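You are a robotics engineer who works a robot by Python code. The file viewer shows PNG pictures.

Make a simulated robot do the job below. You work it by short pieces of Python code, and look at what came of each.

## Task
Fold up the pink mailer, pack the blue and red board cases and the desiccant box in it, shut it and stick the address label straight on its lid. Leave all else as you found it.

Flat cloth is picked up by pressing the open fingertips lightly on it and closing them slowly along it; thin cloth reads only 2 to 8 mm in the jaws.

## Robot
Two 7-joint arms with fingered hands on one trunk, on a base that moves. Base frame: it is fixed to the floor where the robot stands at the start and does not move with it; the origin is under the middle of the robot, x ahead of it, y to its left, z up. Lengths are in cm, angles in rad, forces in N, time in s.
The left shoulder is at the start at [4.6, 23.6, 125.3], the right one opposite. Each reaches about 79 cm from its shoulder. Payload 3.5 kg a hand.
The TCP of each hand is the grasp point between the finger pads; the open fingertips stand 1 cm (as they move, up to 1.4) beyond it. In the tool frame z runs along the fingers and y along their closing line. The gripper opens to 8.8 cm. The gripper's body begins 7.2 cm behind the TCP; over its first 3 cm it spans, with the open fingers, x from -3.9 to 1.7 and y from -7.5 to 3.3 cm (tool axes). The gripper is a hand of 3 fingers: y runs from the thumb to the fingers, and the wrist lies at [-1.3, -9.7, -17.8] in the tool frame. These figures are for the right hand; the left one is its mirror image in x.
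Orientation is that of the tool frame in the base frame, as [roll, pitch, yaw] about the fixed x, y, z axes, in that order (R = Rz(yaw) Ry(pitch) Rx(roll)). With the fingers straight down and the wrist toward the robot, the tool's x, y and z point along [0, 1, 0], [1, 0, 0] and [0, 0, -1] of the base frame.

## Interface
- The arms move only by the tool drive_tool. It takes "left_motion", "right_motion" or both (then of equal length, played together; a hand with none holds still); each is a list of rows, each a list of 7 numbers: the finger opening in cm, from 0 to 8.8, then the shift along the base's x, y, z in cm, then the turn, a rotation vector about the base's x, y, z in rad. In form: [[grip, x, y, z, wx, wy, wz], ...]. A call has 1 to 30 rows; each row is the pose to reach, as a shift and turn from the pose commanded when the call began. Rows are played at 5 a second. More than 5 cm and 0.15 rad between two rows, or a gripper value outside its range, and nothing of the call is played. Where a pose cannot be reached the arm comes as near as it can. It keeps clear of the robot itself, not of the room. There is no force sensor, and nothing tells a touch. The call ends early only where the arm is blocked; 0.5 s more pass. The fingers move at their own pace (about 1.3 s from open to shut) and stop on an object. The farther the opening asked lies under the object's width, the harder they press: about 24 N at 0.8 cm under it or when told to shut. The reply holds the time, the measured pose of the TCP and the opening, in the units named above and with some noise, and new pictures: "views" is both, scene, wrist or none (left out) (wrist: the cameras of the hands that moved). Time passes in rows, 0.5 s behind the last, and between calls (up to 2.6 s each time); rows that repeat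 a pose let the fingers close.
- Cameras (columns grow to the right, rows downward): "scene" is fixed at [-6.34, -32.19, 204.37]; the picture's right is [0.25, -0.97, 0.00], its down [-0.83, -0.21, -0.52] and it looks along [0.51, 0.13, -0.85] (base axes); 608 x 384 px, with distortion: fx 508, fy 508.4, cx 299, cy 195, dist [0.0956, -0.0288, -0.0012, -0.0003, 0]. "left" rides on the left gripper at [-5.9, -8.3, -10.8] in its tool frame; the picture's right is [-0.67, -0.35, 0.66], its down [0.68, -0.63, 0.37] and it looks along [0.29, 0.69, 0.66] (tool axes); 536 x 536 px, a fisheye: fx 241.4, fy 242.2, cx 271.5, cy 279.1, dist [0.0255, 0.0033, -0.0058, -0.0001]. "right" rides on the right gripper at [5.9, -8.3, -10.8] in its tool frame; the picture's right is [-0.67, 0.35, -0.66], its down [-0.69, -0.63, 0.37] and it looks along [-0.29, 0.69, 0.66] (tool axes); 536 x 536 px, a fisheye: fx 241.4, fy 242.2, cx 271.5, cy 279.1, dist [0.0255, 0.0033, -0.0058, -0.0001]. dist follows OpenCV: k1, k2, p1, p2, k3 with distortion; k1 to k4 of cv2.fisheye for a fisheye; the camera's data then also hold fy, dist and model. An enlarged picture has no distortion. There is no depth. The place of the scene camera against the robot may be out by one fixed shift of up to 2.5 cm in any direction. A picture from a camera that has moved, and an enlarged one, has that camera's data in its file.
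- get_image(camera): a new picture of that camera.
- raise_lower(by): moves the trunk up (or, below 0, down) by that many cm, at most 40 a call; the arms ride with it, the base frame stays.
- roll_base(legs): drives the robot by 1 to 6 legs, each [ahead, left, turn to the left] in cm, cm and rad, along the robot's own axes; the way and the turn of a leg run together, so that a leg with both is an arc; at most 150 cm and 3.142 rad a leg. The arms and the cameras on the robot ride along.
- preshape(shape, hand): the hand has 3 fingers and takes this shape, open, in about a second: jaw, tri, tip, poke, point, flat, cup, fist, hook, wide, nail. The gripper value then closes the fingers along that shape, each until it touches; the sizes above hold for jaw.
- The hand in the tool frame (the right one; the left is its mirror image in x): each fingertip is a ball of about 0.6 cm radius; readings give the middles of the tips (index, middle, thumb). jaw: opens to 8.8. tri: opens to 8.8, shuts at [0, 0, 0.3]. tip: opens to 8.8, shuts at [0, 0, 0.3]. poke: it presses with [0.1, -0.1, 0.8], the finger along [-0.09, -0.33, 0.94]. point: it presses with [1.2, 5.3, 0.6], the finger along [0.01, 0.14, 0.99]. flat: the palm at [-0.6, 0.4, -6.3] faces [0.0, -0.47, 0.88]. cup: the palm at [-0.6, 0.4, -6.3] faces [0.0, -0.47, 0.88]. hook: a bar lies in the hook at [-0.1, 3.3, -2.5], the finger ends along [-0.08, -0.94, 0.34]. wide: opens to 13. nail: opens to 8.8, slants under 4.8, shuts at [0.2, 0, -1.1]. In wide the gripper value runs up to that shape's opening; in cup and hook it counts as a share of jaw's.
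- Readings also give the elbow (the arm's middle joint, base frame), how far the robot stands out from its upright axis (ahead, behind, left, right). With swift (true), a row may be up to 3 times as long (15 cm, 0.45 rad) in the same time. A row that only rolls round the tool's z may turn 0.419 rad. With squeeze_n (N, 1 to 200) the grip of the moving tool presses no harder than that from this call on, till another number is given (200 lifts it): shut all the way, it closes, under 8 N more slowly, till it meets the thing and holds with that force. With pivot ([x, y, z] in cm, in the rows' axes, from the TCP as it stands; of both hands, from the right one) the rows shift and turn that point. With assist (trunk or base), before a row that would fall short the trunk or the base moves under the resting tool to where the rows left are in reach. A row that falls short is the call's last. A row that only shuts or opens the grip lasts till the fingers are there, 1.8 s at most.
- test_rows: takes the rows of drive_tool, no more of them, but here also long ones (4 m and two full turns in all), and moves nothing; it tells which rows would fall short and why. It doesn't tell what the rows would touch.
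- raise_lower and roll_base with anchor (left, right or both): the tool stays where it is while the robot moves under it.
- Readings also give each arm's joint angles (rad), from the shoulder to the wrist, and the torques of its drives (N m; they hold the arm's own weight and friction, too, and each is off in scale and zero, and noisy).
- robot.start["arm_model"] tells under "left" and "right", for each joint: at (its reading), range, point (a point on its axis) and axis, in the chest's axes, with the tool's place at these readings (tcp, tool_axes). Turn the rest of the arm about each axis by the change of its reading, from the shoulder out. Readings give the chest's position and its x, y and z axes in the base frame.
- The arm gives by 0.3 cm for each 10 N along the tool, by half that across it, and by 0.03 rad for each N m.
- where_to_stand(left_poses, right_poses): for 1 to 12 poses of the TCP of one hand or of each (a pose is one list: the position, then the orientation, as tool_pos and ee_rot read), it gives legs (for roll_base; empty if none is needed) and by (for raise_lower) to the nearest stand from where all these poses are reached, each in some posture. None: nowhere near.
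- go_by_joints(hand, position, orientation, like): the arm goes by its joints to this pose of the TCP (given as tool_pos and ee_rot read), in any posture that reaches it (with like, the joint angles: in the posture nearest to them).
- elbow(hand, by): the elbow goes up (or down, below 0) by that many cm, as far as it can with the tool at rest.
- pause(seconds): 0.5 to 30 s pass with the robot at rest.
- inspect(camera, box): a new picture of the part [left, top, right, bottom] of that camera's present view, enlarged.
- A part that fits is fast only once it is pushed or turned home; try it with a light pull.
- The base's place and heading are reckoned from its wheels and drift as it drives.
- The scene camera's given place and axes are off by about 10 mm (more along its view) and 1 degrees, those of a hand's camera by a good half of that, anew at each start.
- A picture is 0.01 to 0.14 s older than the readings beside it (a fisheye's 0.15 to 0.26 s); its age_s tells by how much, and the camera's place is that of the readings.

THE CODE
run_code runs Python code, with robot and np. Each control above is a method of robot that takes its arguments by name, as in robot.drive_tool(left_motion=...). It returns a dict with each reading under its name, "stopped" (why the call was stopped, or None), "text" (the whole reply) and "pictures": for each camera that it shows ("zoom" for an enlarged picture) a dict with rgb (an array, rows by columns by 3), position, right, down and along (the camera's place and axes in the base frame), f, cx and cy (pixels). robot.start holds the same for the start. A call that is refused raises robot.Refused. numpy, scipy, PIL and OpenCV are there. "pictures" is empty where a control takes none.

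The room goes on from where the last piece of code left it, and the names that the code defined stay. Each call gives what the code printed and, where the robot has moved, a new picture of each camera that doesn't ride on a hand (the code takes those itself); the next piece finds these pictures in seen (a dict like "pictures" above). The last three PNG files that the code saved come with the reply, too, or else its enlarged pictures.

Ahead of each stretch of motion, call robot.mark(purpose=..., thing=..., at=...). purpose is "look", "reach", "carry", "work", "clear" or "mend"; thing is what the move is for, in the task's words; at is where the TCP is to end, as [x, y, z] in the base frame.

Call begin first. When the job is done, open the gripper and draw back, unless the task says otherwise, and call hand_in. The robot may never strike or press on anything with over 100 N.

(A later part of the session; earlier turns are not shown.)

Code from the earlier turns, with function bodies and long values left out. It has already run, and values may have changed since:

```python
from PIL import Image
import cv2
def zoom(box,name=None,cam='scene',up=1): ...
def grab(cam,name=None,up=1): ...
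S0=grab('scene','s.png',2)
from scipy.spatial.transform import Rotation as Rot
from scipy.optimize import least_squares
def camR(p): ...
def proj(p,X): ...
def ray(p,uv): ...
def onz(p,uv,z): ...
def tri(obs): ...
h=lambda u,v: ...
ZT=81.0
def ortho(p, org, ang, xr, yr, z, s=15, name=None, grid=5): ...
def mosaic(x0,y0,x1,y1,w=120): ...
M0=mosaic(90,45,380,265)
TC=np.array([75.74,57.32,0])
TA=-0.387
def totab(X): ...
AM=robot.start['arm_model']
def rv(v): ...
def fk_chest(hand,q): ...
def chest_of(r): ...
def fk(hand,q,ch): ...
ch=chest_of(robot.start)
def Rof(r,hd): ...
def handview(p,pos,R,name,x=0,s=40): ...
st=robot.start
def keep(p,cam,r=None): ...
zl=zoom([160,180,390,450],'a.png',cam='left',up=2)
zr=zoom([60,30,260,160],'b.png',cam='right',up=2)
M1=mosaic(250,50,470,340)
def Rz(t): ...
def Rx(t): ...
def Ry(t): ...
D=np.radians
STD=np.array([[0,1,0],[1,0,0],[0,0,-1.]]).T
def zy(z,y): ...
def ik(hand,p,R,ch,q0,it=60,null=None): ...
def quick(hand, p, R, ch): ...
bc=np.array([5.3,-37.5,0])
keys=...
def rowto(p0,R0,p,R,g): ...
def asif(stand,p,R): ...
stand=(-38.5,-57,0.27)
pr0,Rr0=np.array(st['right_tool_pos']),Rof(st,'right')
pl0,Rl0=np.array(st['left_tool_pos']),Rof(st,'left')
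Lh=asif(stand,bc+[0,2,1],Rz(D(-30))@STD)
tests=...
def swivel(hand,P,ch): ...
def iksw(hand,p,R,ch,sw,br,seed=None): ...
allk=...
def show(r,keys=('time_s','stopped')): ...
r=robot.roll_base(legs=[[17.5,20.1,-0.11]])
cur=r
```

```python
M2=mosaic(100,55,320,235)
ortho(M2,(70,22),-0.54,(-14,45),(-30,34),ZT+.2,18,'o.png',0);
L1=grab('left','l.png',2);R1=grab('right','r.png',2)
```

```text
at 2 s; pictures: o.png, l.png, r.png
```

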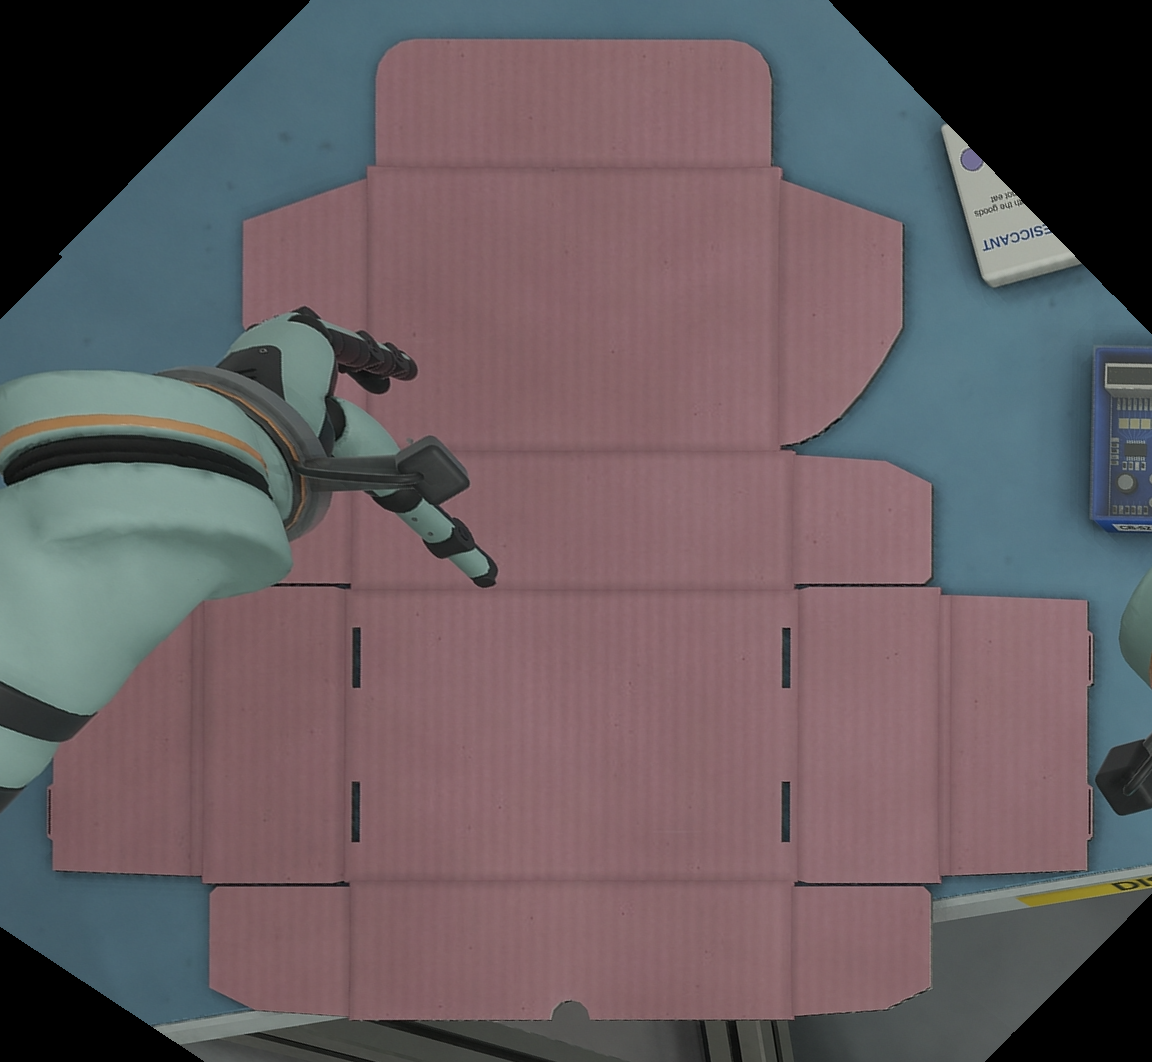

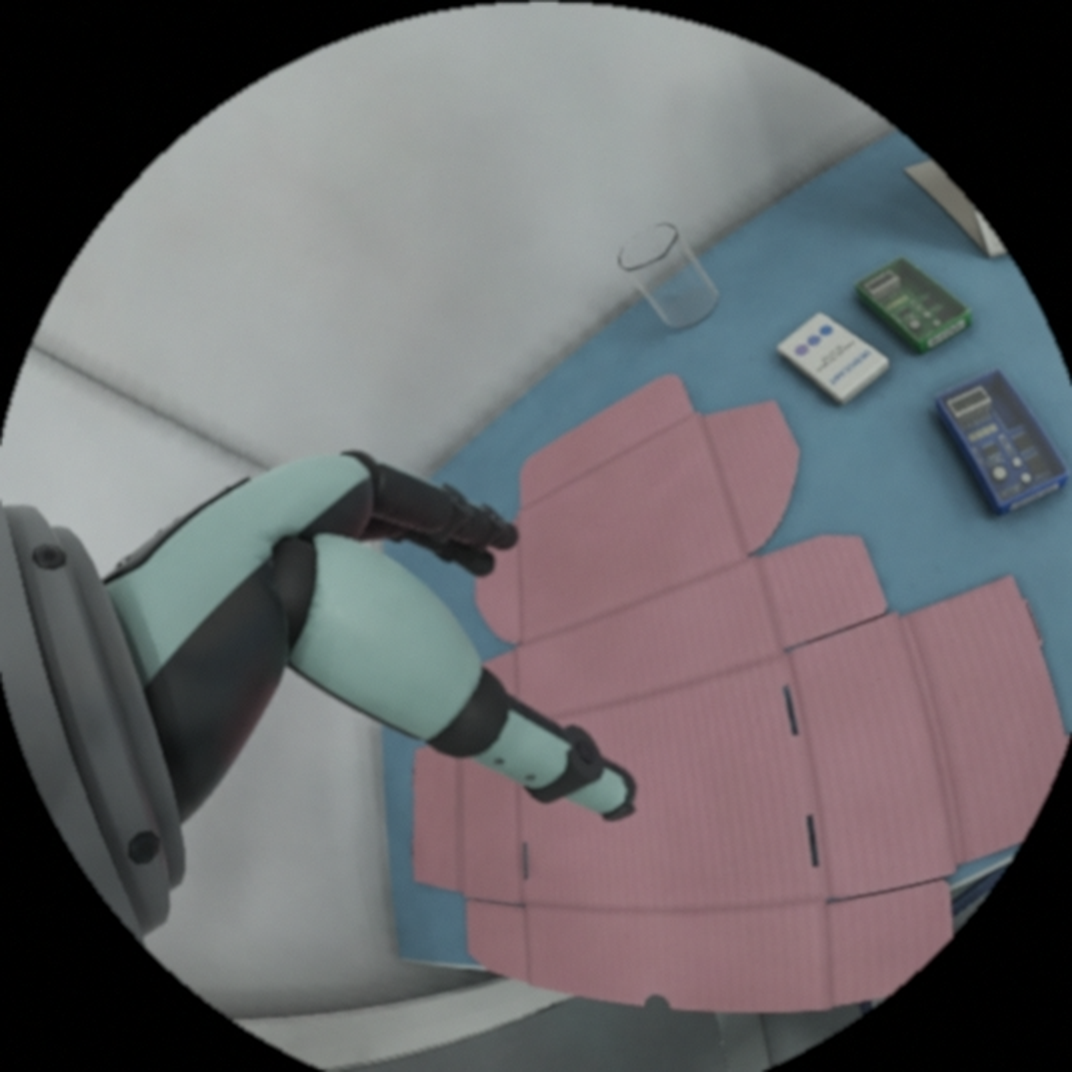

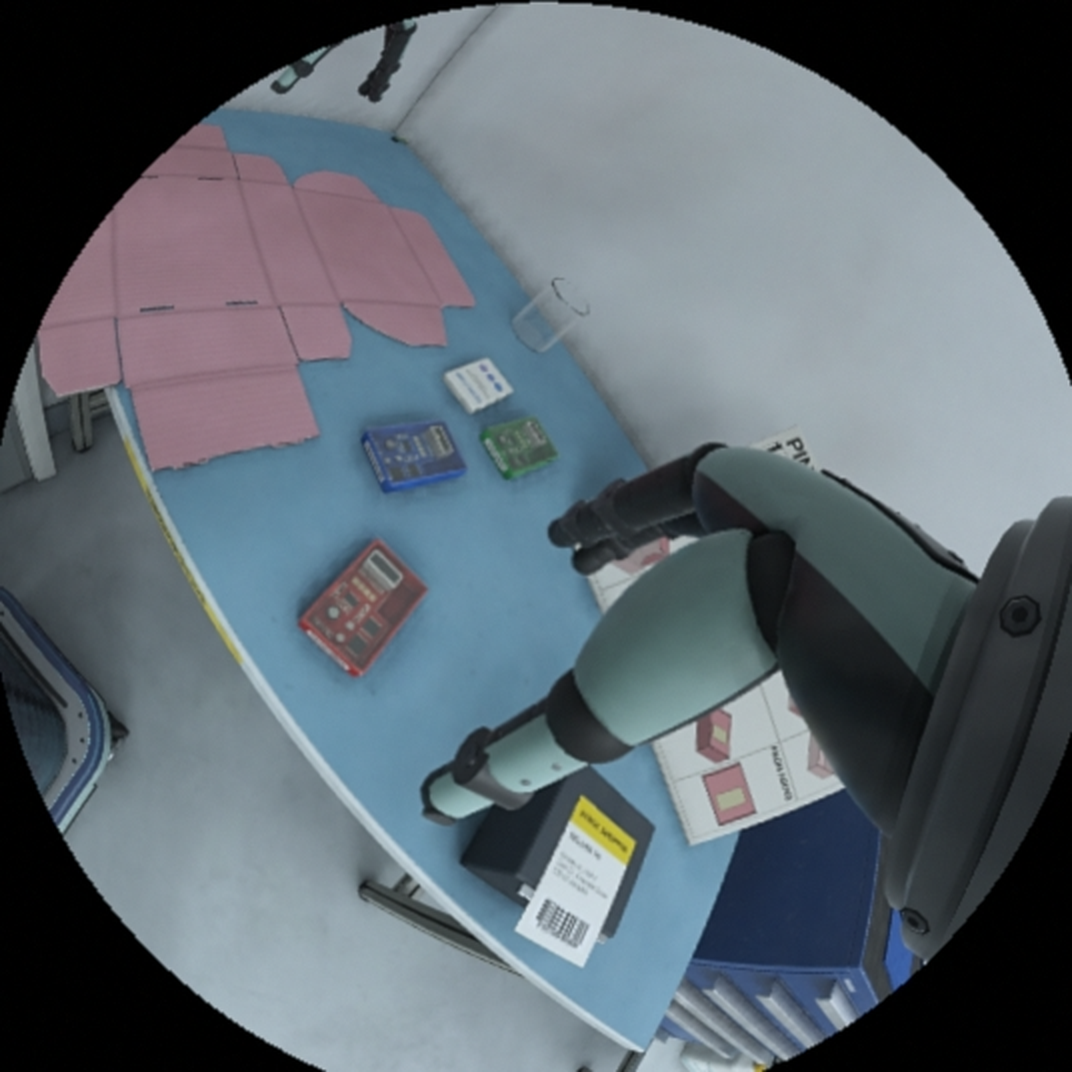

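```python
def tips(r,hd): return np.array(r[hd+'_tool_pos'])+np.array(r[hd+'_fingertips'])@Rof(r,hd).T
def overlay(p,pts=(),lines=(),name=None,up=2,rad=.6,col=(255,255,0)):
    im=np.array(Image.fromarray(p['rgb']).resize((p['rgb'].shape[1]*up,p['rgb'].shape[0]*up),Image.LANCZOS))
    f=lambda X:(proj(p,X)+.5)*up-.5
    for X in pts:
        d=X-np.asarray(p['position']);d/=np.linalg.norm(d);e1=np.cross(d,[.3,.1,1]);e1/=np.linalg.norm(e1);e2=np.cross(d,e1)
        t=np.linspace(0,6.283,40)[:,None];c=f(X+rad*(np.cos(t)*e1+np.sin(t)*e2))
        if np.abs(c).max()<1e4: cv2.polylines(im,[c.round().astype(np.int32)],True,col,1,cv2.LINE_AA)
    for Ln in lines:
        Ln=np.asarray(Ln,float);Q=np.concatenate([np.linspace(Ln[i],Ln[i+1],12) for i in range(len(Ln)-1)]);c=f(Q)
        for i in range(len(c)-1):
            if np.abs(c[i:i+2]).max()<5e3: cv2.line(im,tuple(int(v) for v in (c[i]*8).round()),tuple(int(v) for v in (c[i+1]*8).round()),col,1,cv2.LINE_AA,3)
    if name: Image.fromarray(im).save(name)
    return im
tL=zoom([190,245,350,425],cam='left');tR=zoom([190,245,350,425],cam='right')
overlay(tL,tips(cur,'left'),name='a.png');overlay(tR,tips(cur,'right'),name='b.png')
tS=zoom([160,60,260,130]);overlay(tS,tips(cur,'left'),name='c.png')
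for p,hd in((tL,'left'),(tR,'right'),(tS,'left')): print((proj(p,tips(cur,hd))+.5)*2-.5)
```

```text
[[480.   142.91]
 [422.99 208.95]
 [782.96 843.37]]
[[610.85 135.72]
 [676.93 194.84]
 [312.62 824.04]]
[[768.96 405.21]
 [718.62 391.27]
 [573.29 694.6 ]]
at 2 s; pictures: a.png, b.png, c.png
```

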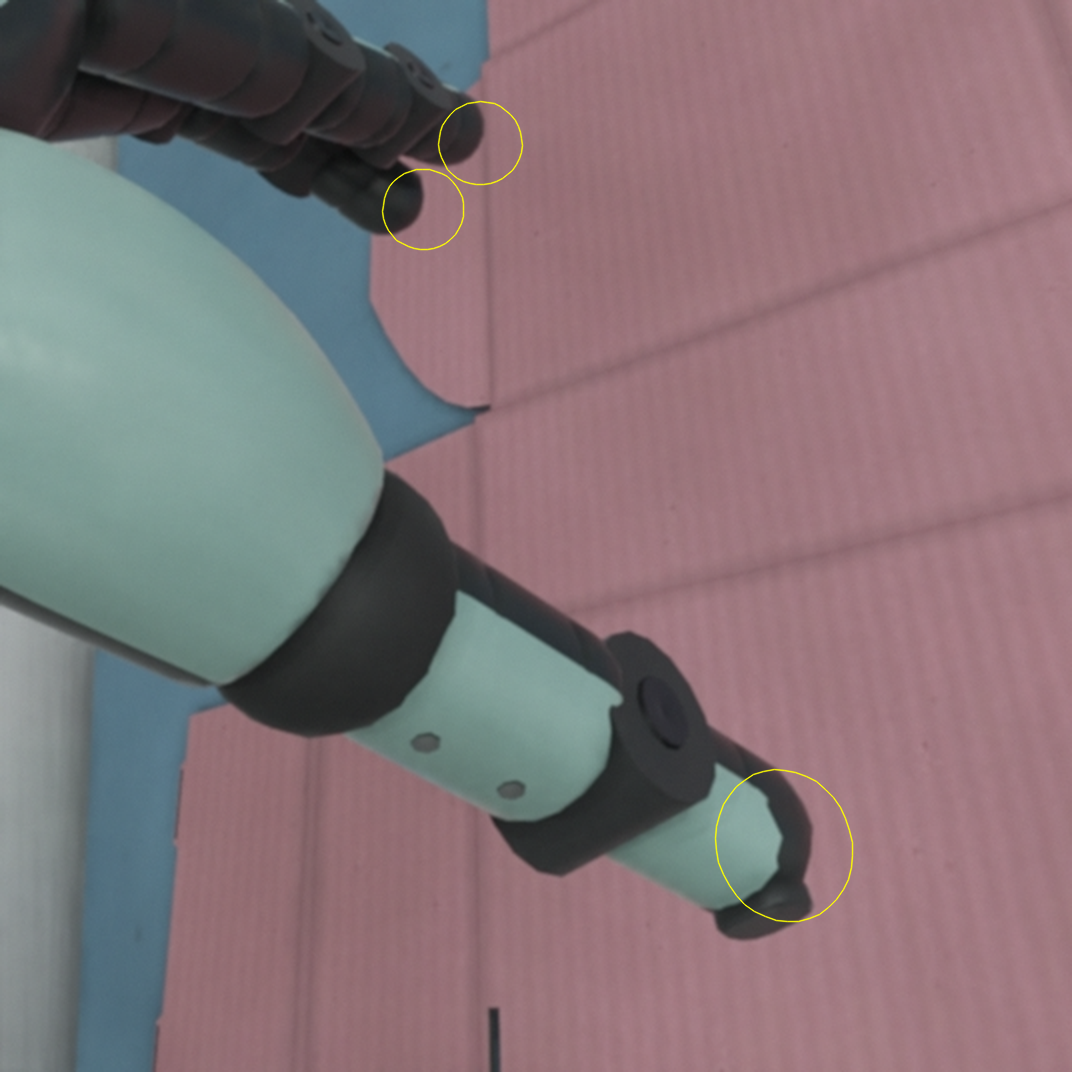

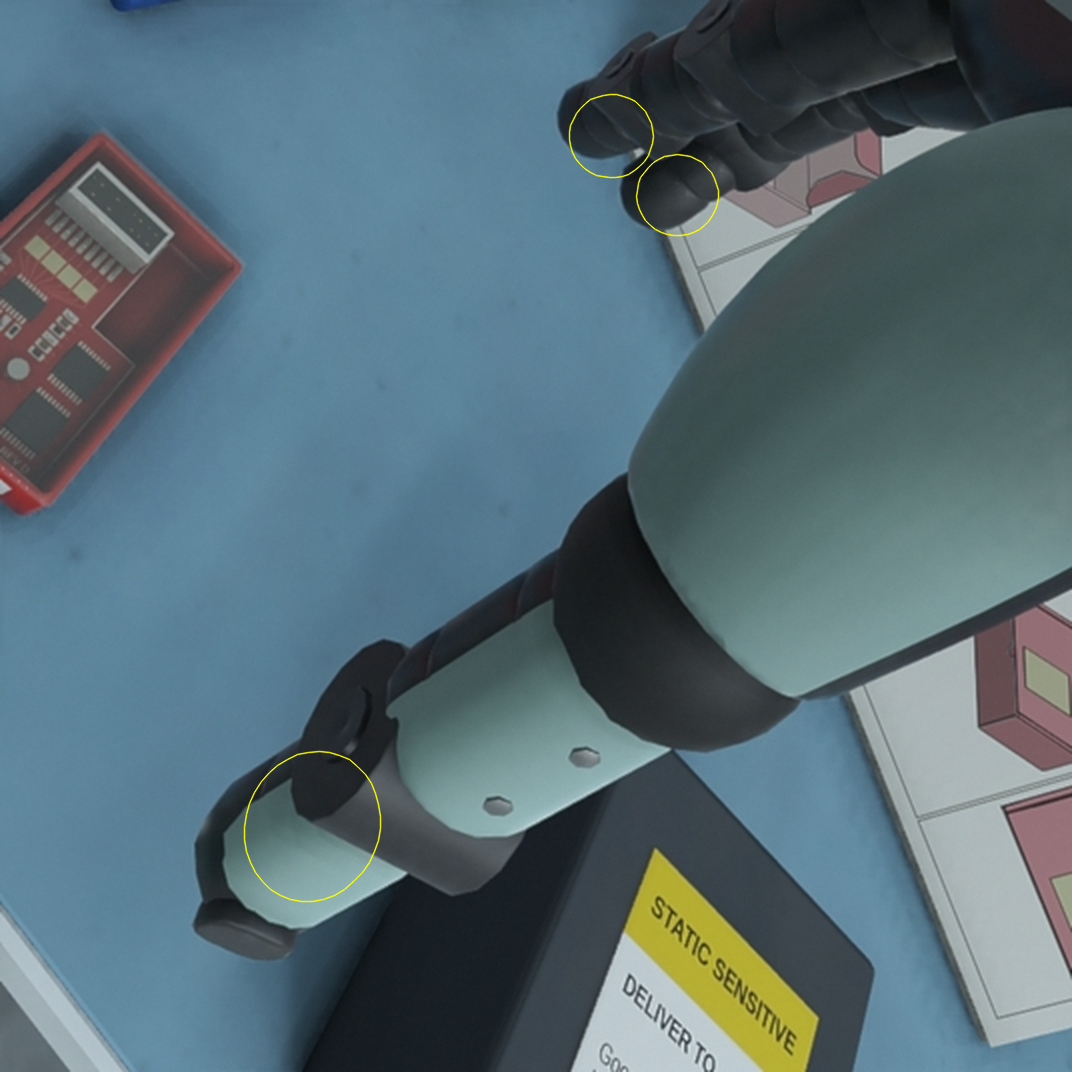

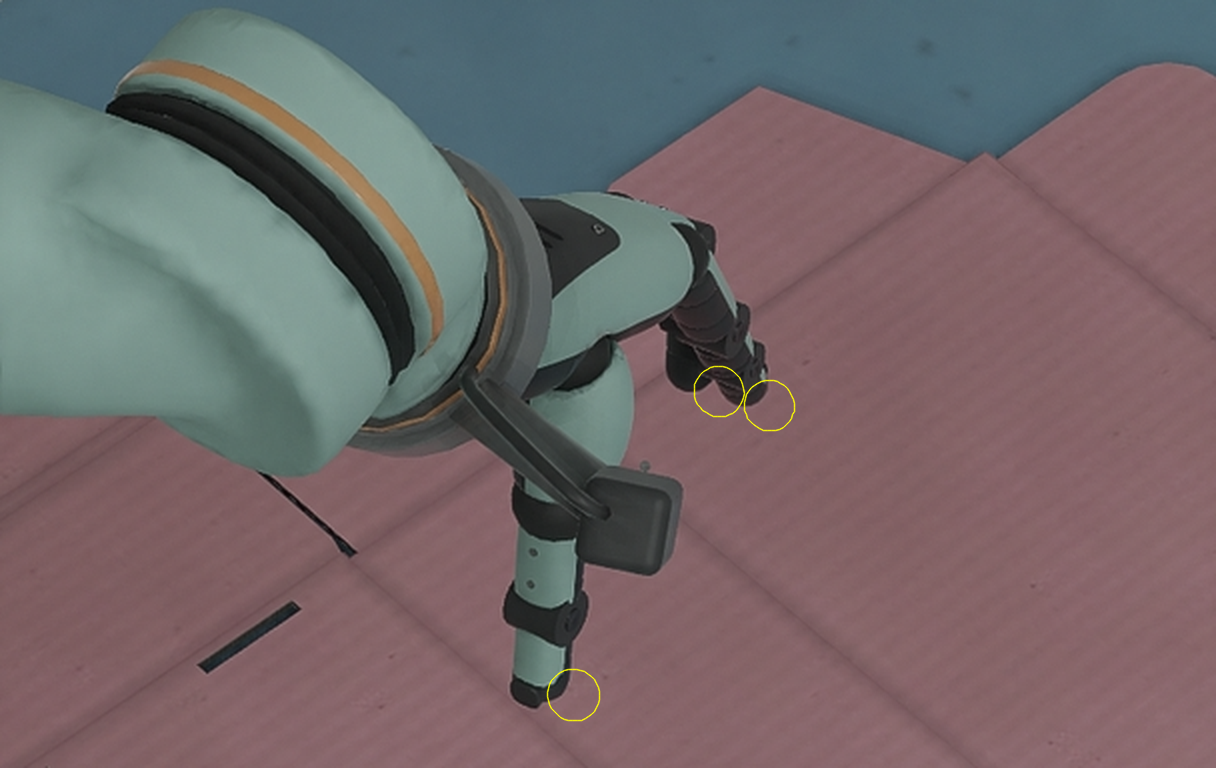

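```python
from scipy.ndimage import map_coordinates, gaussian_filter
zl1=[zoom(b,cam='left') for b in([230,170,420,350],[330,250,520,440],[200,350,400,520],[330,370,490,520])]
zr1=[zoom(b,cam='right') for b in([20,120,180,250],[70,50,250,190])]
half=[((-15.8,1.5),(-15.8,12)),((-15.55,13),(-15.25,17)),((-15.1,17.8),(-14.15,19.8)),((-13.6,20.05),(-10.5,20.05)),
((-7.78,22),(-7.54,28)),((-2.2,28.72),(2.2,28.72)),((7.54,28),(7.78,22)),((9.2,20.05),(13.6,20.05)),((14.15,19.8),(15.1,17.8)),
((23.2,18.33),(28.1,18.33)),((28.75,17.8),(30.7,12.2)),((32,11.0),(36,11.0)),((38.7,8.5),(38.7,0.5))]
EP=[];EN=[]
for s0,s1 in half:
    s0=np.array(s0);s1=np.array(s1);Ls=np.linalg.norm(s1-s0);t=(s1-s0)/Ls;n=np.array([-t[1],t[0]])
    for u in np.linspace(0,1,max(3,int(Ls/.8))):
        q=s0+(s1-s0)*u
        EP+= [q,q*[1,-1]];EN+=[n,n*[1,-1]]
EP=np.array(EP);EN=np.array(EN)
def corr(p,e):
    q=dict(p);C=camR(p);U,_,V=np.linalg.svd(C);C=U@V
    q['position']=np.asarray(p['position'])+C.T@e[:3];C2=rv(e[3:]).T@C
    q['right'],q['down'],q['along']=C2;return q
def drift(p,d):
    q=dict(p);Q=Rz(d[2]);q['position']=Q@np.asarray(p['position'])+[d[0],d[1],0]
    for k in('right','down','along'): q[k]=Q@np.asarray(p[k])
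    return q
# x: blank x,y,yaw,z,scale | scene 6 | left 6 | right 6 | drift 3
x0=np.r_[74.72,21.8,-.54,81.2,1,np.zeros(21)]
def camof(x,p,cam,old):
    e={'scene':x[5:11],'left':x[11:17],'right':x[17:23]}[cam];q=corr(p,e)
    return drift(q,x[23:26]) if old else q
def b2w(x,ab): return np.c_[np.asarray(ab)*x[4],np.zeros(len(ab))]@Rz(x[2]).T+[x[0],x[1],x[3]]
views=[(p,'scene',0) for p in M2]+[(p,'left',0) for p in zl1]+[(p,'right',0) for p in zr1]+[(zl,'left',1),(zr,'right',1)]
def findedges(x,w):
    obs=[]
    for p,cam,old in views:
        q=camof(x,p,cam,old);im=p['rgb'].astype(float);chm=gaussian_filter((im[...,0]-im[...,1])/(im.sum(-1)+30)*3,.8)
        ts=np.linspace(-w,w,61);o=[]
        for i in range(len(EP)):
            uv=proj(q,b2w(x,EP[i]+ts[:,None]*EN[i]))
            if uv.min()<3 or uv[:,0].max()>im.shape[1]-4 or uv[:,1].max()>im.shape[0]-4: continue
            v=map_coordinates(chm,[uv[:,1],uv[:,0]],order=1)
            if v[:8].mean()<.12 or v[-8:].mean()>0.02: continue
            if map_coordinates(im[...,1]-im[...,2],[uv[-8:,1],uv[-8:,0]],order=1).mean()>4: continue
            th=(v[:8].mean()+v[-8:].mean())/2;k=np.argmax(v<th);f=(v[k-1]-th)/(v[k-1]-v[k]+1e-9)
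            o.append((i,uv[k-1]+f*(uv[k]-uv[k-1])))
        obs.append(o)
    return obs
def rays(p,uv):
    d=np.c_[(uv[:,0]-p['cx'])/p['f'],(uv[:,1]-p['cy'])/p['f'],np.ones(len(uv))];return d@camR(p)
tipobs=[(tL,'left','left',[(443,126),(382,196),(742,843)]),(tR,'right','right',[(598,119),(660,190),(266,858)]),(tS,'scene','left',[(744,381),(689,367),(542,676)])]
tipw={hd:tips(cur,hd) for hd in('left','right')}
def resid(x,obs,verbose=False):
    out=[]
    for (p,cam,old),o in zip(views,obs):
        if not o: continue
        q=camof(x,p,cam,old);idx=[i for i,_ in o];d=rays(q,np.array([u for _,u in o]))
        X=q['position']+d*((x[3]-q['position'][2])/d[:,2])[:,None];ab=((X-[x[0],x[1],x[3]])@Rz(x[2]))[:,:2]/x[4]
        e=((ab-EP[idx])*EN[idx]).sum(1);out.append(e/.25)
        if verbose: print(cam,old,len(e),np.median(e).round(2),np.median(np.abs(e)).round(2),end=' | ')
    for p,cam,hd,uvs in tipobs:
        q=camof(x,p,cam,0)
        for X,uv in zip(tipw[hd],uvs):
            e=np.cross(X-q['position'],ray(q,h(*uv)));out.append(e/.08)
            if verbose: print('tip',np.linalg.norm(e).round(2),end=' ')
    out.append(np.r_[x[5:8]/1.5,x[8:11]/.015,x[11:14]/.5,x[14:17]/.008,x[17:20]/.5,x[20:23]/.008,x[23:25]/.6,x[25]/.01])
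    return np.concatenate(out)
x=x0.copy()
for w in(1.6,1.0,.7):
    obs=findedges(x,w);x=least_squares(resid,x,args=(obs,),loss='soft_l1',x_scale=np.r_[1,1,.01,1,.01,[1,1,1,.01,.01,.01]*3,1,1,.01]).x
resid(x,obs,True);print()
with np.printoptions(precision=4): print(x[:5],x[5:11],x[11:17],x[17:23],x[23:],sep='\n')
```

```text
scene 0 12 0.02 0.02 | scene 0 18 0.02 0.03 | scene 0 25 -0.0 0.02 | scene 0 50 0.01 0.02 | scene 0 25 -0.01 0.02 | scene 0 24 -0.02 0.02 | left 0 49 0.02 0.06 | left 0 75 0.01 0.06 | left 0 51 -0.01 0.03 | left 0 35 -0.0 0.05 | right 0 100 0.0 0.04 | right 0 101 0.0 0.04 | left 1 124 0.05 0.05 | right 1 147 0.01 0.03 | tip 0.04 tip 0.07 tip 0.04 tip 0.07 tip 0.1 tip 0.04 tip 0.06 tip 0.08 tip 0.09 
[75.2153 21.3302 -0.5318 80.1694  0.9972]
[ 0.8531  0.5734  1.9517  0.0042 -0.0018 -0.009 ]
[ 0.4055  0.0976  0.3031 -0.0053  0.0053  0.0029]
[ 0.1626  0.1613  0.764   0.0012  0.004  -0.0055]
[ 0.4891 -0.0028  0.0014]
at 2 s; pictures: 073_zoom.png, 074_zoom.png, 075_zoom.png
```

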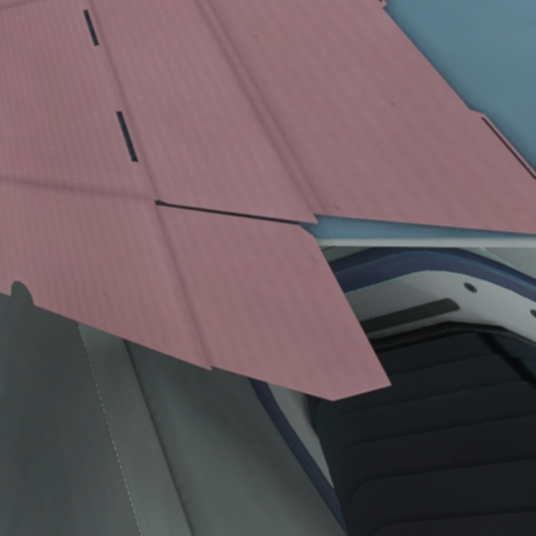

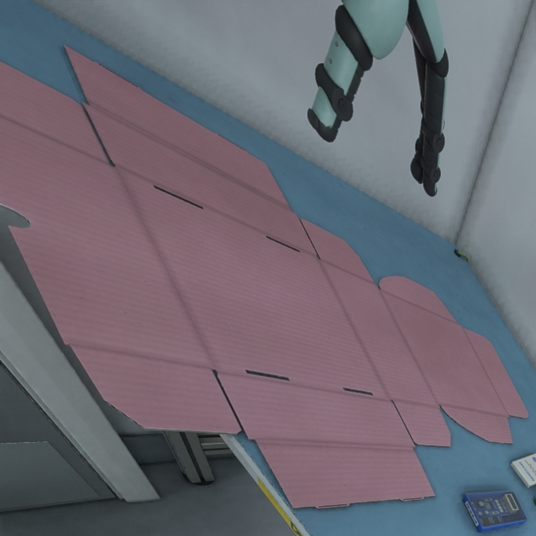

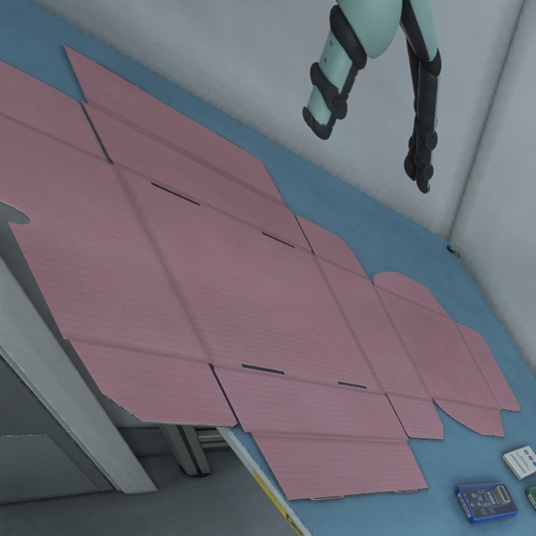

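```python
XC=x.copy();ZT=80.0
Sc=corr(S0,XC[5:11])
pa=corr(zoom([70,105,150,165],'a.png',up=2),XC[5:11]);pb=corr(zoom([300,260,500,384],'b.png',up=2),XC[5:11])
Mc=[corr(p,XC[5:11]) for p in M2+M1]
ortho(Mc,TC[:2],TA,(-10,20),(-90,10),ZT,12,'o.png',5);
```

```text
at 2 s; pictures: a.png, b.png, o.png
```

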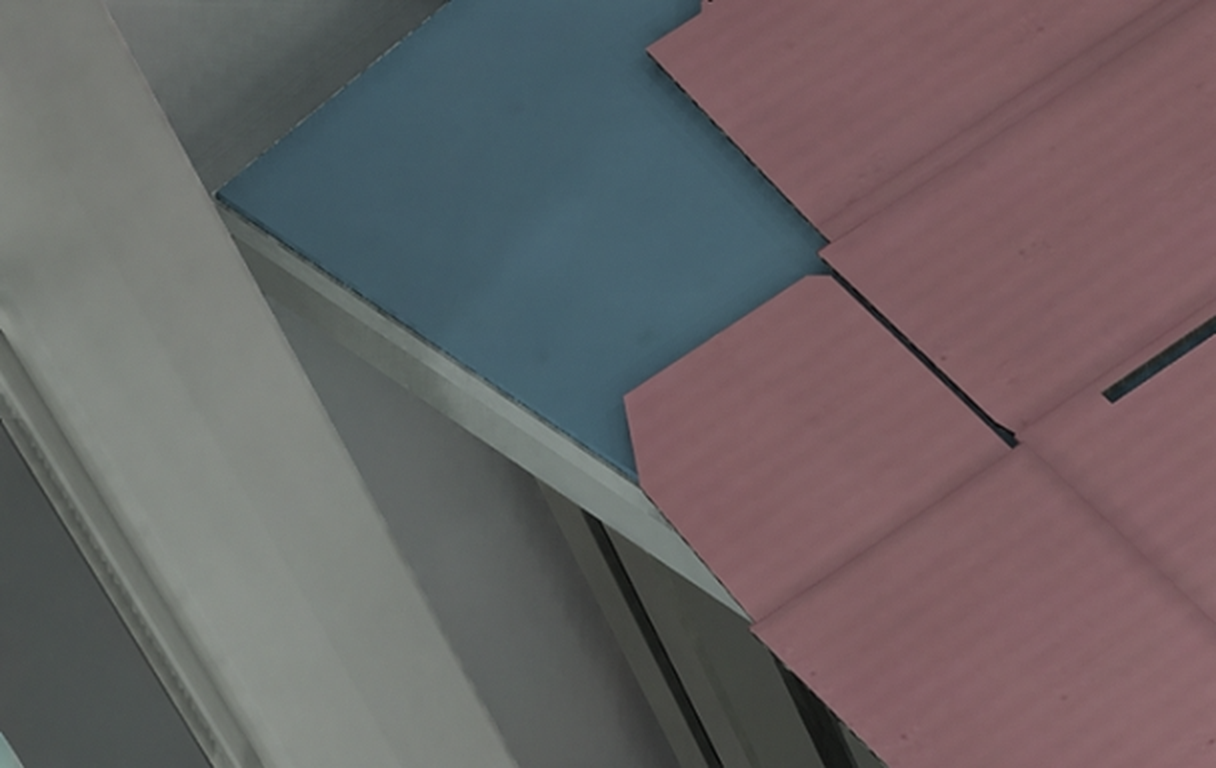

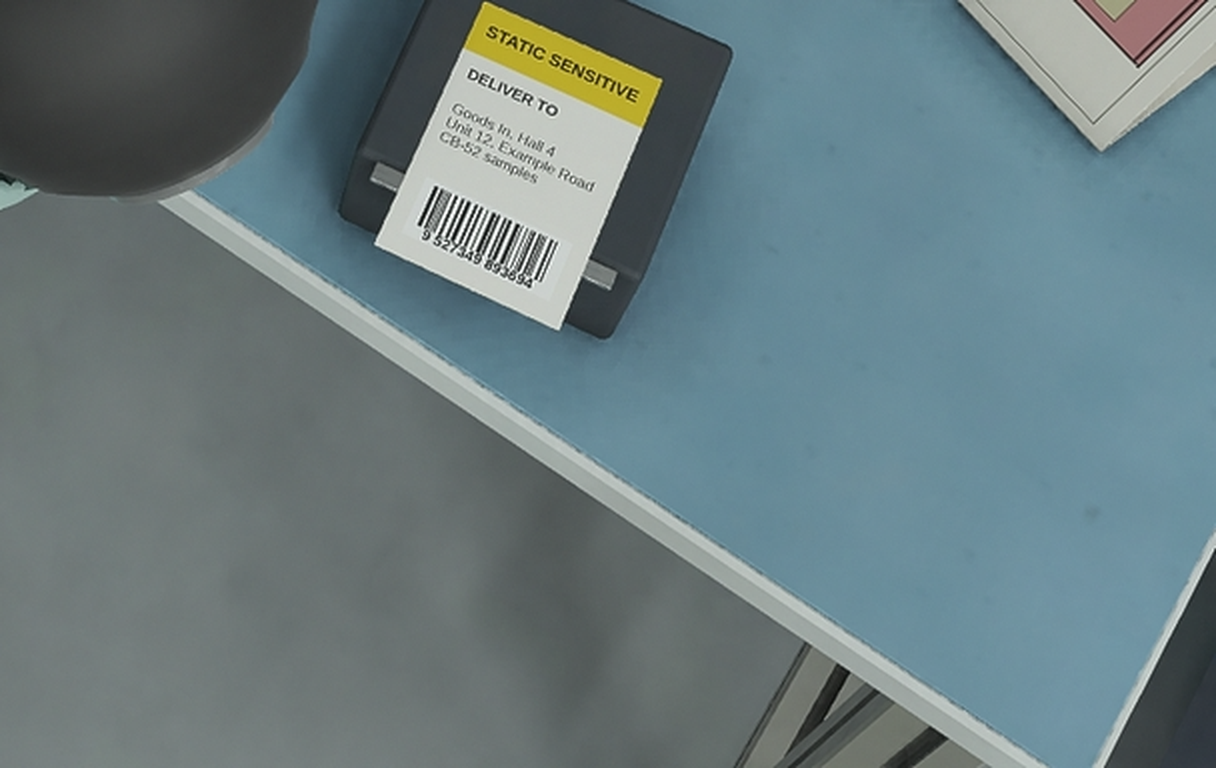

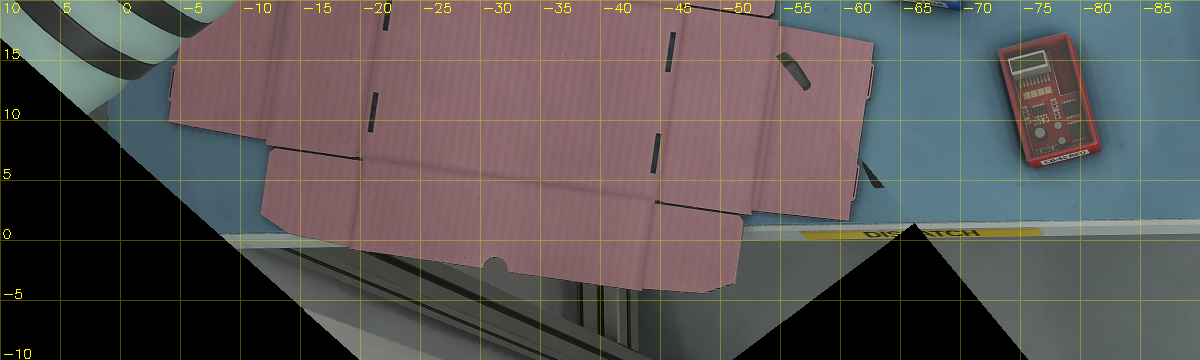

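```python
A_=onz(pa,h(216,196),ZT);B_=onz(pb,h(197,189),ZT);C_=onz(pb,h(1047,767),ZT);D_=onz(pa,h(638,485),ZT)
d=A_-C_;TA=np.arctan2(d[1],d[0])-np.pi/2;TC=A_.copy();QW=Rz(TA)
toW=lambda X:(np.asarray(X,float)-TC)@QW
toB=lambda X:np.asarray(X,float)@QW.T+TC
print(TA,TC,toW([B_,C_,D_]))
def camW(p,cam):
    q=corr(p,{'scene':XC[5:11],'left':XC[11:17],'right':XC[17:23]}[cam]);q['position']=toW(q['position'])
    for k in('right','down','along'): q[k]=q[k]@QW
    q['raw']=p;q['cam']=cam;return q
def G(cam,name=None,up=2): return camW(grab(cam,name,up),cam)
def Z(cam,box,name=None,up=2): return camW(zoom([float(v) for v in box],name,cam,up),cam)
FULL={'scene':camW(S0,'scene')}
def Zat(cam,pts,name=None,m=8,up=2):
    p=FULL['scene'] if cam=='scene' else G(cam)
    uv=proj(p,np.asarray(pts,float));uv=uv[np.abs(uv).max(1)<2000];H,Wd=p['rgb'].shape[:2]
    lo=np.clip(uv.min(0)-m,0,[Wd-20,H-20]);hi=np.clip(uv.max(0)+m,20,[Wd,H])
    return Z(cam,[lo[0],lo[1],hi[0],hi[1]],name,up)
def poseW(r,hd): return toW(r[hd+'_tool_pos']),QW.T@Rof(r,hd)
def tipsW(hd,r=None): return toW(tips(r or cur,hd))
def chW(r=None):
    c,C=chest_of(r or cur);return toW(c),QW.T@C
CMD={hd:[*poseW(cur,hd),8.8] for hd in('left','right')}
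def sync(*hds):
    for hd in hds: CMD[hd][:2]=poseW(cur,hd)
def mark(purpose,thing,at): robot.mark(purpose=purpose,thing=thing,at=[round(float(v),1) for v in toB(at)])
def interp(a,b,n):
    w=Rot.from_matrix(b[1]@a[1].T).as_rotvec()
    return [(a[0]+(np.asarray(b[0],float)-a[0])*t,rv(w*t)@a[1],a[2]+(b[2]-a[2])*t) for t in np.arange(1,n+1)/n]
def nsteps(a,b,v,w): return max(1,int(np.ceil(np.linalg.norm(np.asarray(b[0])-a[0])/v-1e-6)),int(np.ceil(np.linalg.norm(Rot.from_matrix(b[1]@a[1].T).as_rotvec())/w-1e-6)))
def path(hd,way,v=4,w=.135,start=None):
    a=tuple(start or CMD[hd]);out=[]
    for k in way:
        b=(np.asarray(k[0],float),a[1] if k[1] is None else k[1],a[2] if k[2] is None else k[2])
        out+=interp(a,b,nsteps(a,b,k[3] if len(k)>3 else v,w));a=b
    return out
def rows(hd,P):
    p0,R0=toB(CMD[hd][0]),QW@CMD[hd][1]
    return [rowto(p0,R0,toB(p),QW@R,g) for p,R,g in P]
def pad(L,R):
    if L and R:
        n=max(len(L),len(R));L=list(L)+[L[-1]]*(n-len(L));R=list(R)+[R[-1]]*(n-len(R))
    return L,R
def test(L=None,R=None):
    L,R=pad(L,R);n=len(L or R);idx=np.unique(np.linspace(0,n-1,min(n,30)).round().astype(int));kw={}
    if L: kw['left_motion']=rows('left',[L[i] for i in idx])
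    if R: kw['right_motion']=rows('right',[R[i] for i in idx])
    r=robot.test_rows(**kw);t=[l for l in r['text'].split('\n') if 'fingertips at' not in l];print('test',n,t);return 'short' not in r['text']
def report():
    for hd in('left','right'):
        p,R=poseW(cur,hd);e=Rot.from_matrix(R@CMD[hd][1].T).as_rotvec()
        print(' ',hd,'W',p,'err',p-CMD[hd][0],np.degrees(e).round(1),'open',cur[hd+'_opening'],'elb',toW(cur[hd+'_elbow']).round(),'\n     q',cur[hd+'_joint angles'],'tq',cur[hd+'_joint torques'])
LOG=[]
def go(L=None,R=None,quiet=False,**kw):
    global cur
    L,R=pad(L,R);n=len(L or R);ok=True
    for i in range(0,n,30):
        k=dict(kw)
        if L: k['left_motion']=rows('left',L[i:i+30])
        if R: k['right_motion']=rows('right',R[i:i+30])
        r=robot.drive_tool(views='none',**k);cur=r;LOG.append(r)
        extra=[l for l in r['text'].split('\n') if not l.startswith(('left_','right_','time_s','trunk travel','robot x','stands out','chest '))]
        if extra and any(extra): print('  msg',extra)
        for hd,P in(('left',L),('right',R)):
            if P: CMD[hd]=list(P[i:i+30][-1])
        if r['stopped'] or 'short' in r['text']:
            print('STOPPED',r['stopped']);ok=False
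            for hd,P in(('left',L),('right',R)):
                if P: sync(hd)
            break
    if not quiet: print('t',cur['time_s']);report()
    return ok
BOX=dict(c=toW([XC[0],XC[1],ZT]),yaw=XC[2]-TA);print(BOX,chW());report()
```

```text
-0.3721490249215773 [76.46 57.8  80.  ] [[   0.16  -93.37    0.  ]
 [  -0.   -131.88    0.  ]
 [  -0.09  -14.66    0.  ]]
{'c': array([ 12.1 , -34.42,   0.  ]), 'yaw': np.float64(-0.15969991557117613)} (array([-40.48, -57.36,  43.86]), array([[ 0.96, -0.26,  0.05],
       [ 0.26,  0.97,  0.01],
       [-0.06, -0.  ,  1.  ]]))
  left W [ 15.12 -44.55  22.16] err [0. 0. 0.] [0. 0. 0.] open 8.74 elb [-13. -24.  39.] 
     q [1.377, 0.4, -1.154, 1.414, 1.258, -1.703, 1.796] tq [16.4, 2.47, 5.19, 1.43, -0.27, -0.13, 0.07]
  right W [  0.96 -82.69  24.17] err [0. 0. 0.] [0. 0. 0.] open 8.76 elb [-21. -99.  65.] 
     q [-0.051, 2.379, -0.401, 2.513, 0.634, -0.471, 1.95] tq [3.51, 9.37, 3.05, -0.38, -0.1, -0.06, -0.14]
at 2 s; pictures: none, as the robot has not moved
```

```python
TH=0.16
def mir(P): return [(a,-b) for a,b in P]
PAN={}
def addp(n,par,poly,h0,ax): PAN[n]=dict(par=par,poly=np.array(poly,float),h0=np.array([*h0,TH/2]),ax=np.array([*ax,0.]))
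addp('base',None,[(-8.17,-12.6),(8.17,-12.6),(8.17,12.6),(-8.17,12.6)],(0,0),(1,0))
addp('F','base',[(-8.17,-12.28),(-15.8,-12.28),(-15.8,12.28),(-8.17,12.28)],(-8.17,0),(0,1))
addp('B','base',[(8.17,-12.28),(15.9,-12.28),(15.9,12.28),(8.17,12.28)],(8.17,0),(0,-1))
addp('lid','B',[(15.9,-11.5),(31.5,-11.5),(31.5,11.5),(15.9,11.5)],(15.9,0),(0,-1))
addp('tuck','lid',[(31.5,-11),(36.7,-11),(38.1,-10.4),(38.7,-9),(38.7,9),(38.1,10.4),(36.7,11),(31.5,11)],(31.5,0),(0,-1))
ear=[(8.45,12.28),(8.45,19.5),(8.95,20.05),(14.05,20.05),(15.2,17.5),(15.6,12.28)]
wing=[(16.1,11.5),(16.4,12.9),(17.0,14.0),(17.9,15.0),(20.0,16.7),(22.75,18.33),(28.55,18.33),(30.9,11.5)]
for s,nm in((1,'L'),(-1,'R')):
    m=(lambda P:P) if s>0 else mir
    addp('eB'+nm,'B',m(ear),(0,12.28*s),(s,0));addp('eF'+nm,'F',m([(-a,b) for a,b in ear]),(0,12.28*s),(s,0))
    addp('w'+nm,'lid',m(wing),(0,11.5*s),(s,0))
    addp('o'+nm,'base',m([(-8.17,12.6),(-8.17,20.45),(8.17,20.45),(8.17,12.6)]),(0,12.6*s),(s,0))
    addp('m'+nm,'o'+nm,m([(-7.8,20.45),(-7.8,21.15),(7.8,21.15),(7.8,20.45)]),(0,20.45*s),(s,0))
    addp('i'+nm,'m'+nm,m([(-7.8,21.15),(-7.52,28.72),(7.52,28.72),(7.8,21.15)]),(0,21.15*s),(s,0))
ANG={k:0. for k in PAN}
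def frames(ang=None,box=None):
    A=dict(ANG);A.update(ang or {});b=box or BOX;T={}
    for n,p in PAN.items():
        if p['par'] is None: T[n]=(Rz(b['yaw'])@Ry(b.get('pitch',0))@Rx(b.get('roll',0)),np.array(b['c'],float))
        else:
            R,t=T[p['par']];Ri=rv(p['ax']*D(A[n]));T[n]=(R@Ri,R@(p['h0']-Ri@p['h0'])+t)
    return T
def on(n,a,b,z=TH/2,ang=None,box=None): R,t=frames(ang,box)[n];return R@np.array([a,b,z])+t
def wires(ang=None,box=None,only=None):
    T=frames(ang,box);out=[]
    for n,p in PAN.items():
        if only and n not in only: continue
        P=np.c_[p['poly'],np.full(len(p['poly']),TH/2)]@T[n][0].T+T[n][1];out.append(np.r_[P,P[:1]])
    return out
def bx(a,b,z): return Rz(BOX['yaw'])@np.array([a,b,z],float)+BOX['c']
def bR(R): return Rz(BOX['yaw'])@R
def sim(hd,P,every=3,pr=True,q=None):
    q=np.array(cur[hd+'_joint angles'] if q is None else q);c=chW();out=[]
    for i,(p,R,g) in enumerate(P):
        q,e1,e2,J=ik(hd,p,R,c,q,it=25);out.append(q)
        if pr and(i%every==every-1 or i==len(P)-1): print(' ',i,q,'err %.1f %.2f'%(e1,e2),'elb',J[3].round(),'wr',J[5].round())
    return out
Rp=bR(Ry(D(-60))@STD);pin=bx(-13.6,2.5,.1)
PL=path('left',[(pin+[-4,0,11],bR(Ry(D(-42))@STD),6),(pin+[-5.5,0,3.5],bR(Ry(D(-56))@STD),4.5,3)])
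sim('left',PL,1);test(L=PL)
Rw0=Rz(D(50))@Ry(D(12))@Rx(D(20))@zy([1,0,0],[0,0,-1]);print(Rw0)
for p in([16,-70,17],[27,-57,5.5]): print(iksw('right',np.array(p,float),Rw0,chW(),D(45),-1))
```

```text
0 [ 1.28  0.53 -1.19  1.66  1.1  -1.65  1.86] err 0.0 0.00 elb [-15. -19.  37.] wr [  1. -43.  37.]
  1 [ 1.18  0.66 -1.23  1.87  0.9  -1.58  1.89] err 0.0 0.00 elb [-18. -16.  36.] wr [ -4. -40.  34.]
  2 [ 1.07  0.78 -1.27  2.03  0.66 -1.49  1.91] err 0.0 0.00 elb [-22. -12.  34.] wr [ -8. -38.  31.]
  3 [ 0.95  0.89 -1.31  2.14  0.38 -1.38  1.93] err 0.0 0.00 elb [-25. -10.  33.] wr [-12. -35.  28.]
  4 [ 0.83  1.   -1.36  2.2   0.06 -1.24  1.98] err 0.0 0.00 elb [-30.  -8.  33.] wr [-16. -32.  25.]
  5 [ 0.69  1.1  -1.39  2.2  -0.31 -1.1   2.09] err 0.0 0.00 elb [-34.  -6.  32.] wr [-20. -29.  21.]
  6 [ 0.56  1.17 -1.39  2.16 -0.71 -1.01  2.27] err 0.0 0.00 elb [-38.  -5.  32.] wr [-24. -26.  18.]
  7 [ 0.47  1.1  -1.39  2.04 -0.94 -1.04  2.42] err 0.0 0.00 elb [-39.  -6.  30.] wr [-25. -25.  14.]
  8 [ 0.41  1.02 -1.39  1.9  -1.13 -1.1   2.59] err 0.0 0.00 elb [-40.  -8.  27.] wr [-25. -25.  10.]
  9 [ 0.36  0.94 -1.39  1.74 -1.29 -1.19  2.76] err 0.0 0.00 elb [-40.  -9.  25.] wr [-26. -25.   6.]
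test 10 ['every row is in reach']
[[ 0.67 -0.39  0.63]
 [-0.66  0.07  0.75]
 [-0.33 -0.92 -0.21]]
[ 0.26  0.81 -0.11  1.82  1.68 -1.42 -2.82]
[ 0.75  0.46 -0.48  0.91  1.56 -1.02  3.  ]
at 2 s; pictures: scene
```

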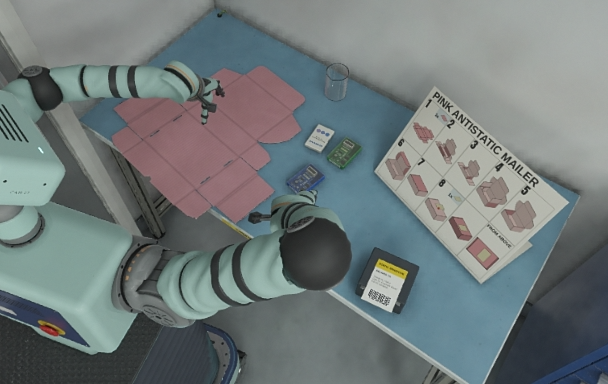

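```python
def jpath(hd,q1,n=6,q0=None):
    q0=np.array(cur[hd+'_joint angles'] if q0 is None else q0)
    for t in np.linspace(0,1,n+1)[1:]:
        p,R,P,A=fk(hd,q0+(q1-q0)*t,chW());print('   j',p.round(1),'elb',P[3].round(),'wr',P[5].round())
pre=(pin+[-5.5,0,7],bR(Ry(D(-50))@STD),4.5)
def wallpose(cr,ang,r=5.4,lag=0): return np.array([cr[0]-r*np.cos(D(ang)),cr[1],cr[2]+r*np.sin(D(ang))]),Ry(D(ang+lag-90))@STD
cr=np.array([-2.9,-36.5,.1])
way=[(pin+[-4,0,1.5],Rp,4.5),(pin+[0,0,1],Rp,0),([-8,-36.5,14],Ry(D(-58))@STD,0),(*wallpose(cr,35),0),(*wallpose(cr,70),0),(*wallpose(cr,115),0),([-1,-36.5,10],STD,2),([5,-37,10],Rz(D(-25))@STD,0),([6,-37,1],Rz(D(-25))@STD,0)]
for sw in(30,45):
    qL=iksw('left',pre[0],pre[1],chW(),D(sw),-1);print(sw,qL);jpath('left',qL)
    sim('left',path('left',way,start=pre),3,q=qL)
```

```text
30 [-0.29  0.42 -0.31  1.93  2.43 -0.12 -2.09]
   j [  6.5 -50.1  14.9] elb [-16. -22.  32.] wr [  3. -43.  33.]
   j [  0.5 -53.9  13.5] elb [-22. -21.  25.] wr [ -0. -39.  27.]
   j [ -1.6 -54.2  14.7] elb [-29. -20.  20.] wr [ -5. -36.  22.]
   j [ -1.2 -49.8  15.2] elb [-37. -21.  17.] wr [-10. -32.  17.]
   j [ -1.6 -40.9  12.6] elb [-45. -22.  16.] wr [-18. -28.  13.]
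   j [ -6.4 -29.8   7.1] elb [-54. -24.  17.] wr [-26. -25.  11.]
  2 [-0.18  0.06 -0.05  1.47  2.59 -0.72 -2.2 ] err 0.0 0.00 elb [-48. -33.  14.] wr [-23. -25.   2.]
  5 [-0.3   0.04 -0.15  1.75  2.43 -0.46 -2.21] err 0.0 0.00 elb [-51. -35.  15.] wr [-24. -29.   7.]
  8 [-0.5   0.07 -0.37  2.15  2.21 -0.08 -2.26] err 0.0 0.00 elb [-57. -36.  17.] wr [-28. -35.  15.]
  11 [-0.47 -0.17 -0.16  1.75  2.35 -0.5  -2.33] err 0.0 0.00 elb [-53. -42.  16.] wr [-27. -35.   5.]
  14 [-0.14  0.45 -0.67  2.03  2.3   0.67 -2.34] err 0.0 0.00 elb [-50. -23.  16.] wr [-24. -35.  14.]
  17 [ 0.2   0.55 -0.76  2.09  2.7   1.3  -2.72] err 0.0 0.00 elb [-40. -18.  18.] wr [-17. -35.  20.]
  20 [ 0.45  0.46 -0.69  1.89  2.86  1.76 -3.  ] err 1.4 0.08 elb [-32. -19.  19.] wr [ -8. -35.  24.]
  23 [ 0.58  0.44 -0.68  1.77  2.86  1.92 -3.  ] err 3.1 0.21 elb [-28. -19.  21.] wr [ -4. -35.  26.]
  26 [ 0.44  0.49 -0.67  2.04  2.86  1.74 -3.  ] err 0.0 0.00 elb [-32. -18.  19.] wr [-11. -35.  28.]
  29 [ 0.61  0.61 -0.72  1.92  2.86  1.44 -3.  ] err 8.7 0.43 elb [-29. -15.  23.] wr [ -7. -33.  29.]
  32 [ 0.73  0.64 -0.93  1.73  2.86  1.15 -3.  ] err 11.4 0.61 elb [-26. -15.  26.] wr [ -4. -33.  25.]
  33 [ 0.73  0.6  -0.98  1.63  2.86  1.06 -3.  ] err 11.1 0.63 elb [-26. -16.  25.] wr [ -3. -33.  22.]
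45 [-0.22  0.62 -0.49  1.94 -1.92 -0.2   2.43]
   j [ 17.7 -41.7  18.9] elb [-16. -21.  32.] wr [  3. -42.  33.]
   j [ 17.7 -37.9  17.3] elb [-22. -19.  26.] wr [ -0. -38.  27.]
   j [ 14.8 -34.1  16.5] elb [-29. -18.  21.] wr [ -5. -34.  21.]
   j [  9.3 -31.5  15.1] elb [-36. -17.  19.] wr [-11. -31.  17.]
   j [  2.  -30.5  12.2] elb [-45. -18.  18.] wr [-18. -28.  13.]
   j [ -6.4 -29.8   7.1] elb [-53. -19.  19.] wr [-26. -25.  11.]
  2 [ 0.07  0.64 -0.82  1.48 -2.02 -0.8   2.98] err 0.0 0.00 elb [-45. -17.  18.] wr [-23. -25.   2.]
  5 [-0.08  0.58 -0.69  1.77 -1.9  -0.58  2.59] err 0.0 0.00 elb [-49. -19.  17.] wr [-24. -29.   7.]
  8 [-0.41  0.28 -0.5   2.16 -1.66 -0.23  1.8 ] err 0.0 0.00 elb [-56. -30.  17.] wr [-28. -35.  15.]
  11 [-0.22  0.41 -0.69  1.77 -1.89 -0.59  2.39] err 0.0 0.00 elb [-52. -25.  16.] wr [-27. -35.   5.]
  14 [-0.09  0.51 -0.74  2.03 -0.53 -0.73  1.27] err 0.0 0.00 elb [-49. -21.  16.] wr [-24. -35.  14.]
  17 [ 0.16  0.51 -0.72  2.08  0.28 -1.29  1.08] err 0.0 0.00 elb [-41. -19.  17.] wr [-17. -35.  20.]
  20 [ 0.39  0.37 -0.6   1.88  0.84 -1.8   1.09] err 0.0 0.00 elb [-33. -22.  17.] wr [ -8. -35.  24.]
  23 [ 0.5   0.3  -0.55  1.75  1.04 -2.02  1.15] err 0.0 0.00 elb [-29. -23.  19.] wr [ -4. -35.  26.]
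  26 [ 0.38  0.4  -0.58  2.04  0.76 -1.78  1.11] err 0.0 0.00 elb [-33. -21.  18.] wr [-11. -35.  28.]
  29 [ 0.54  0.48 -0.6   1.84  0.97 -1.51  0.71] err 0.0 0.00 elb [-29. -18.  21.] wr [ -5. -33.  28.]
  32 [ 0.55  0.43 -0.65  1.58  0.95 -1.24  0.41] err 0.0 0.00 elb [-29. -20.  20.] wr [ -3. -32.  22.]
  33 [ 0.54  0.4  -0.67  1.48  0.9  -1.14  0.34] err 0.0 0.00 elb [-29. -20.  20.] wr [ -2. -32.  19.]
at 2 s; pictures: none, as the robot has not moved
```

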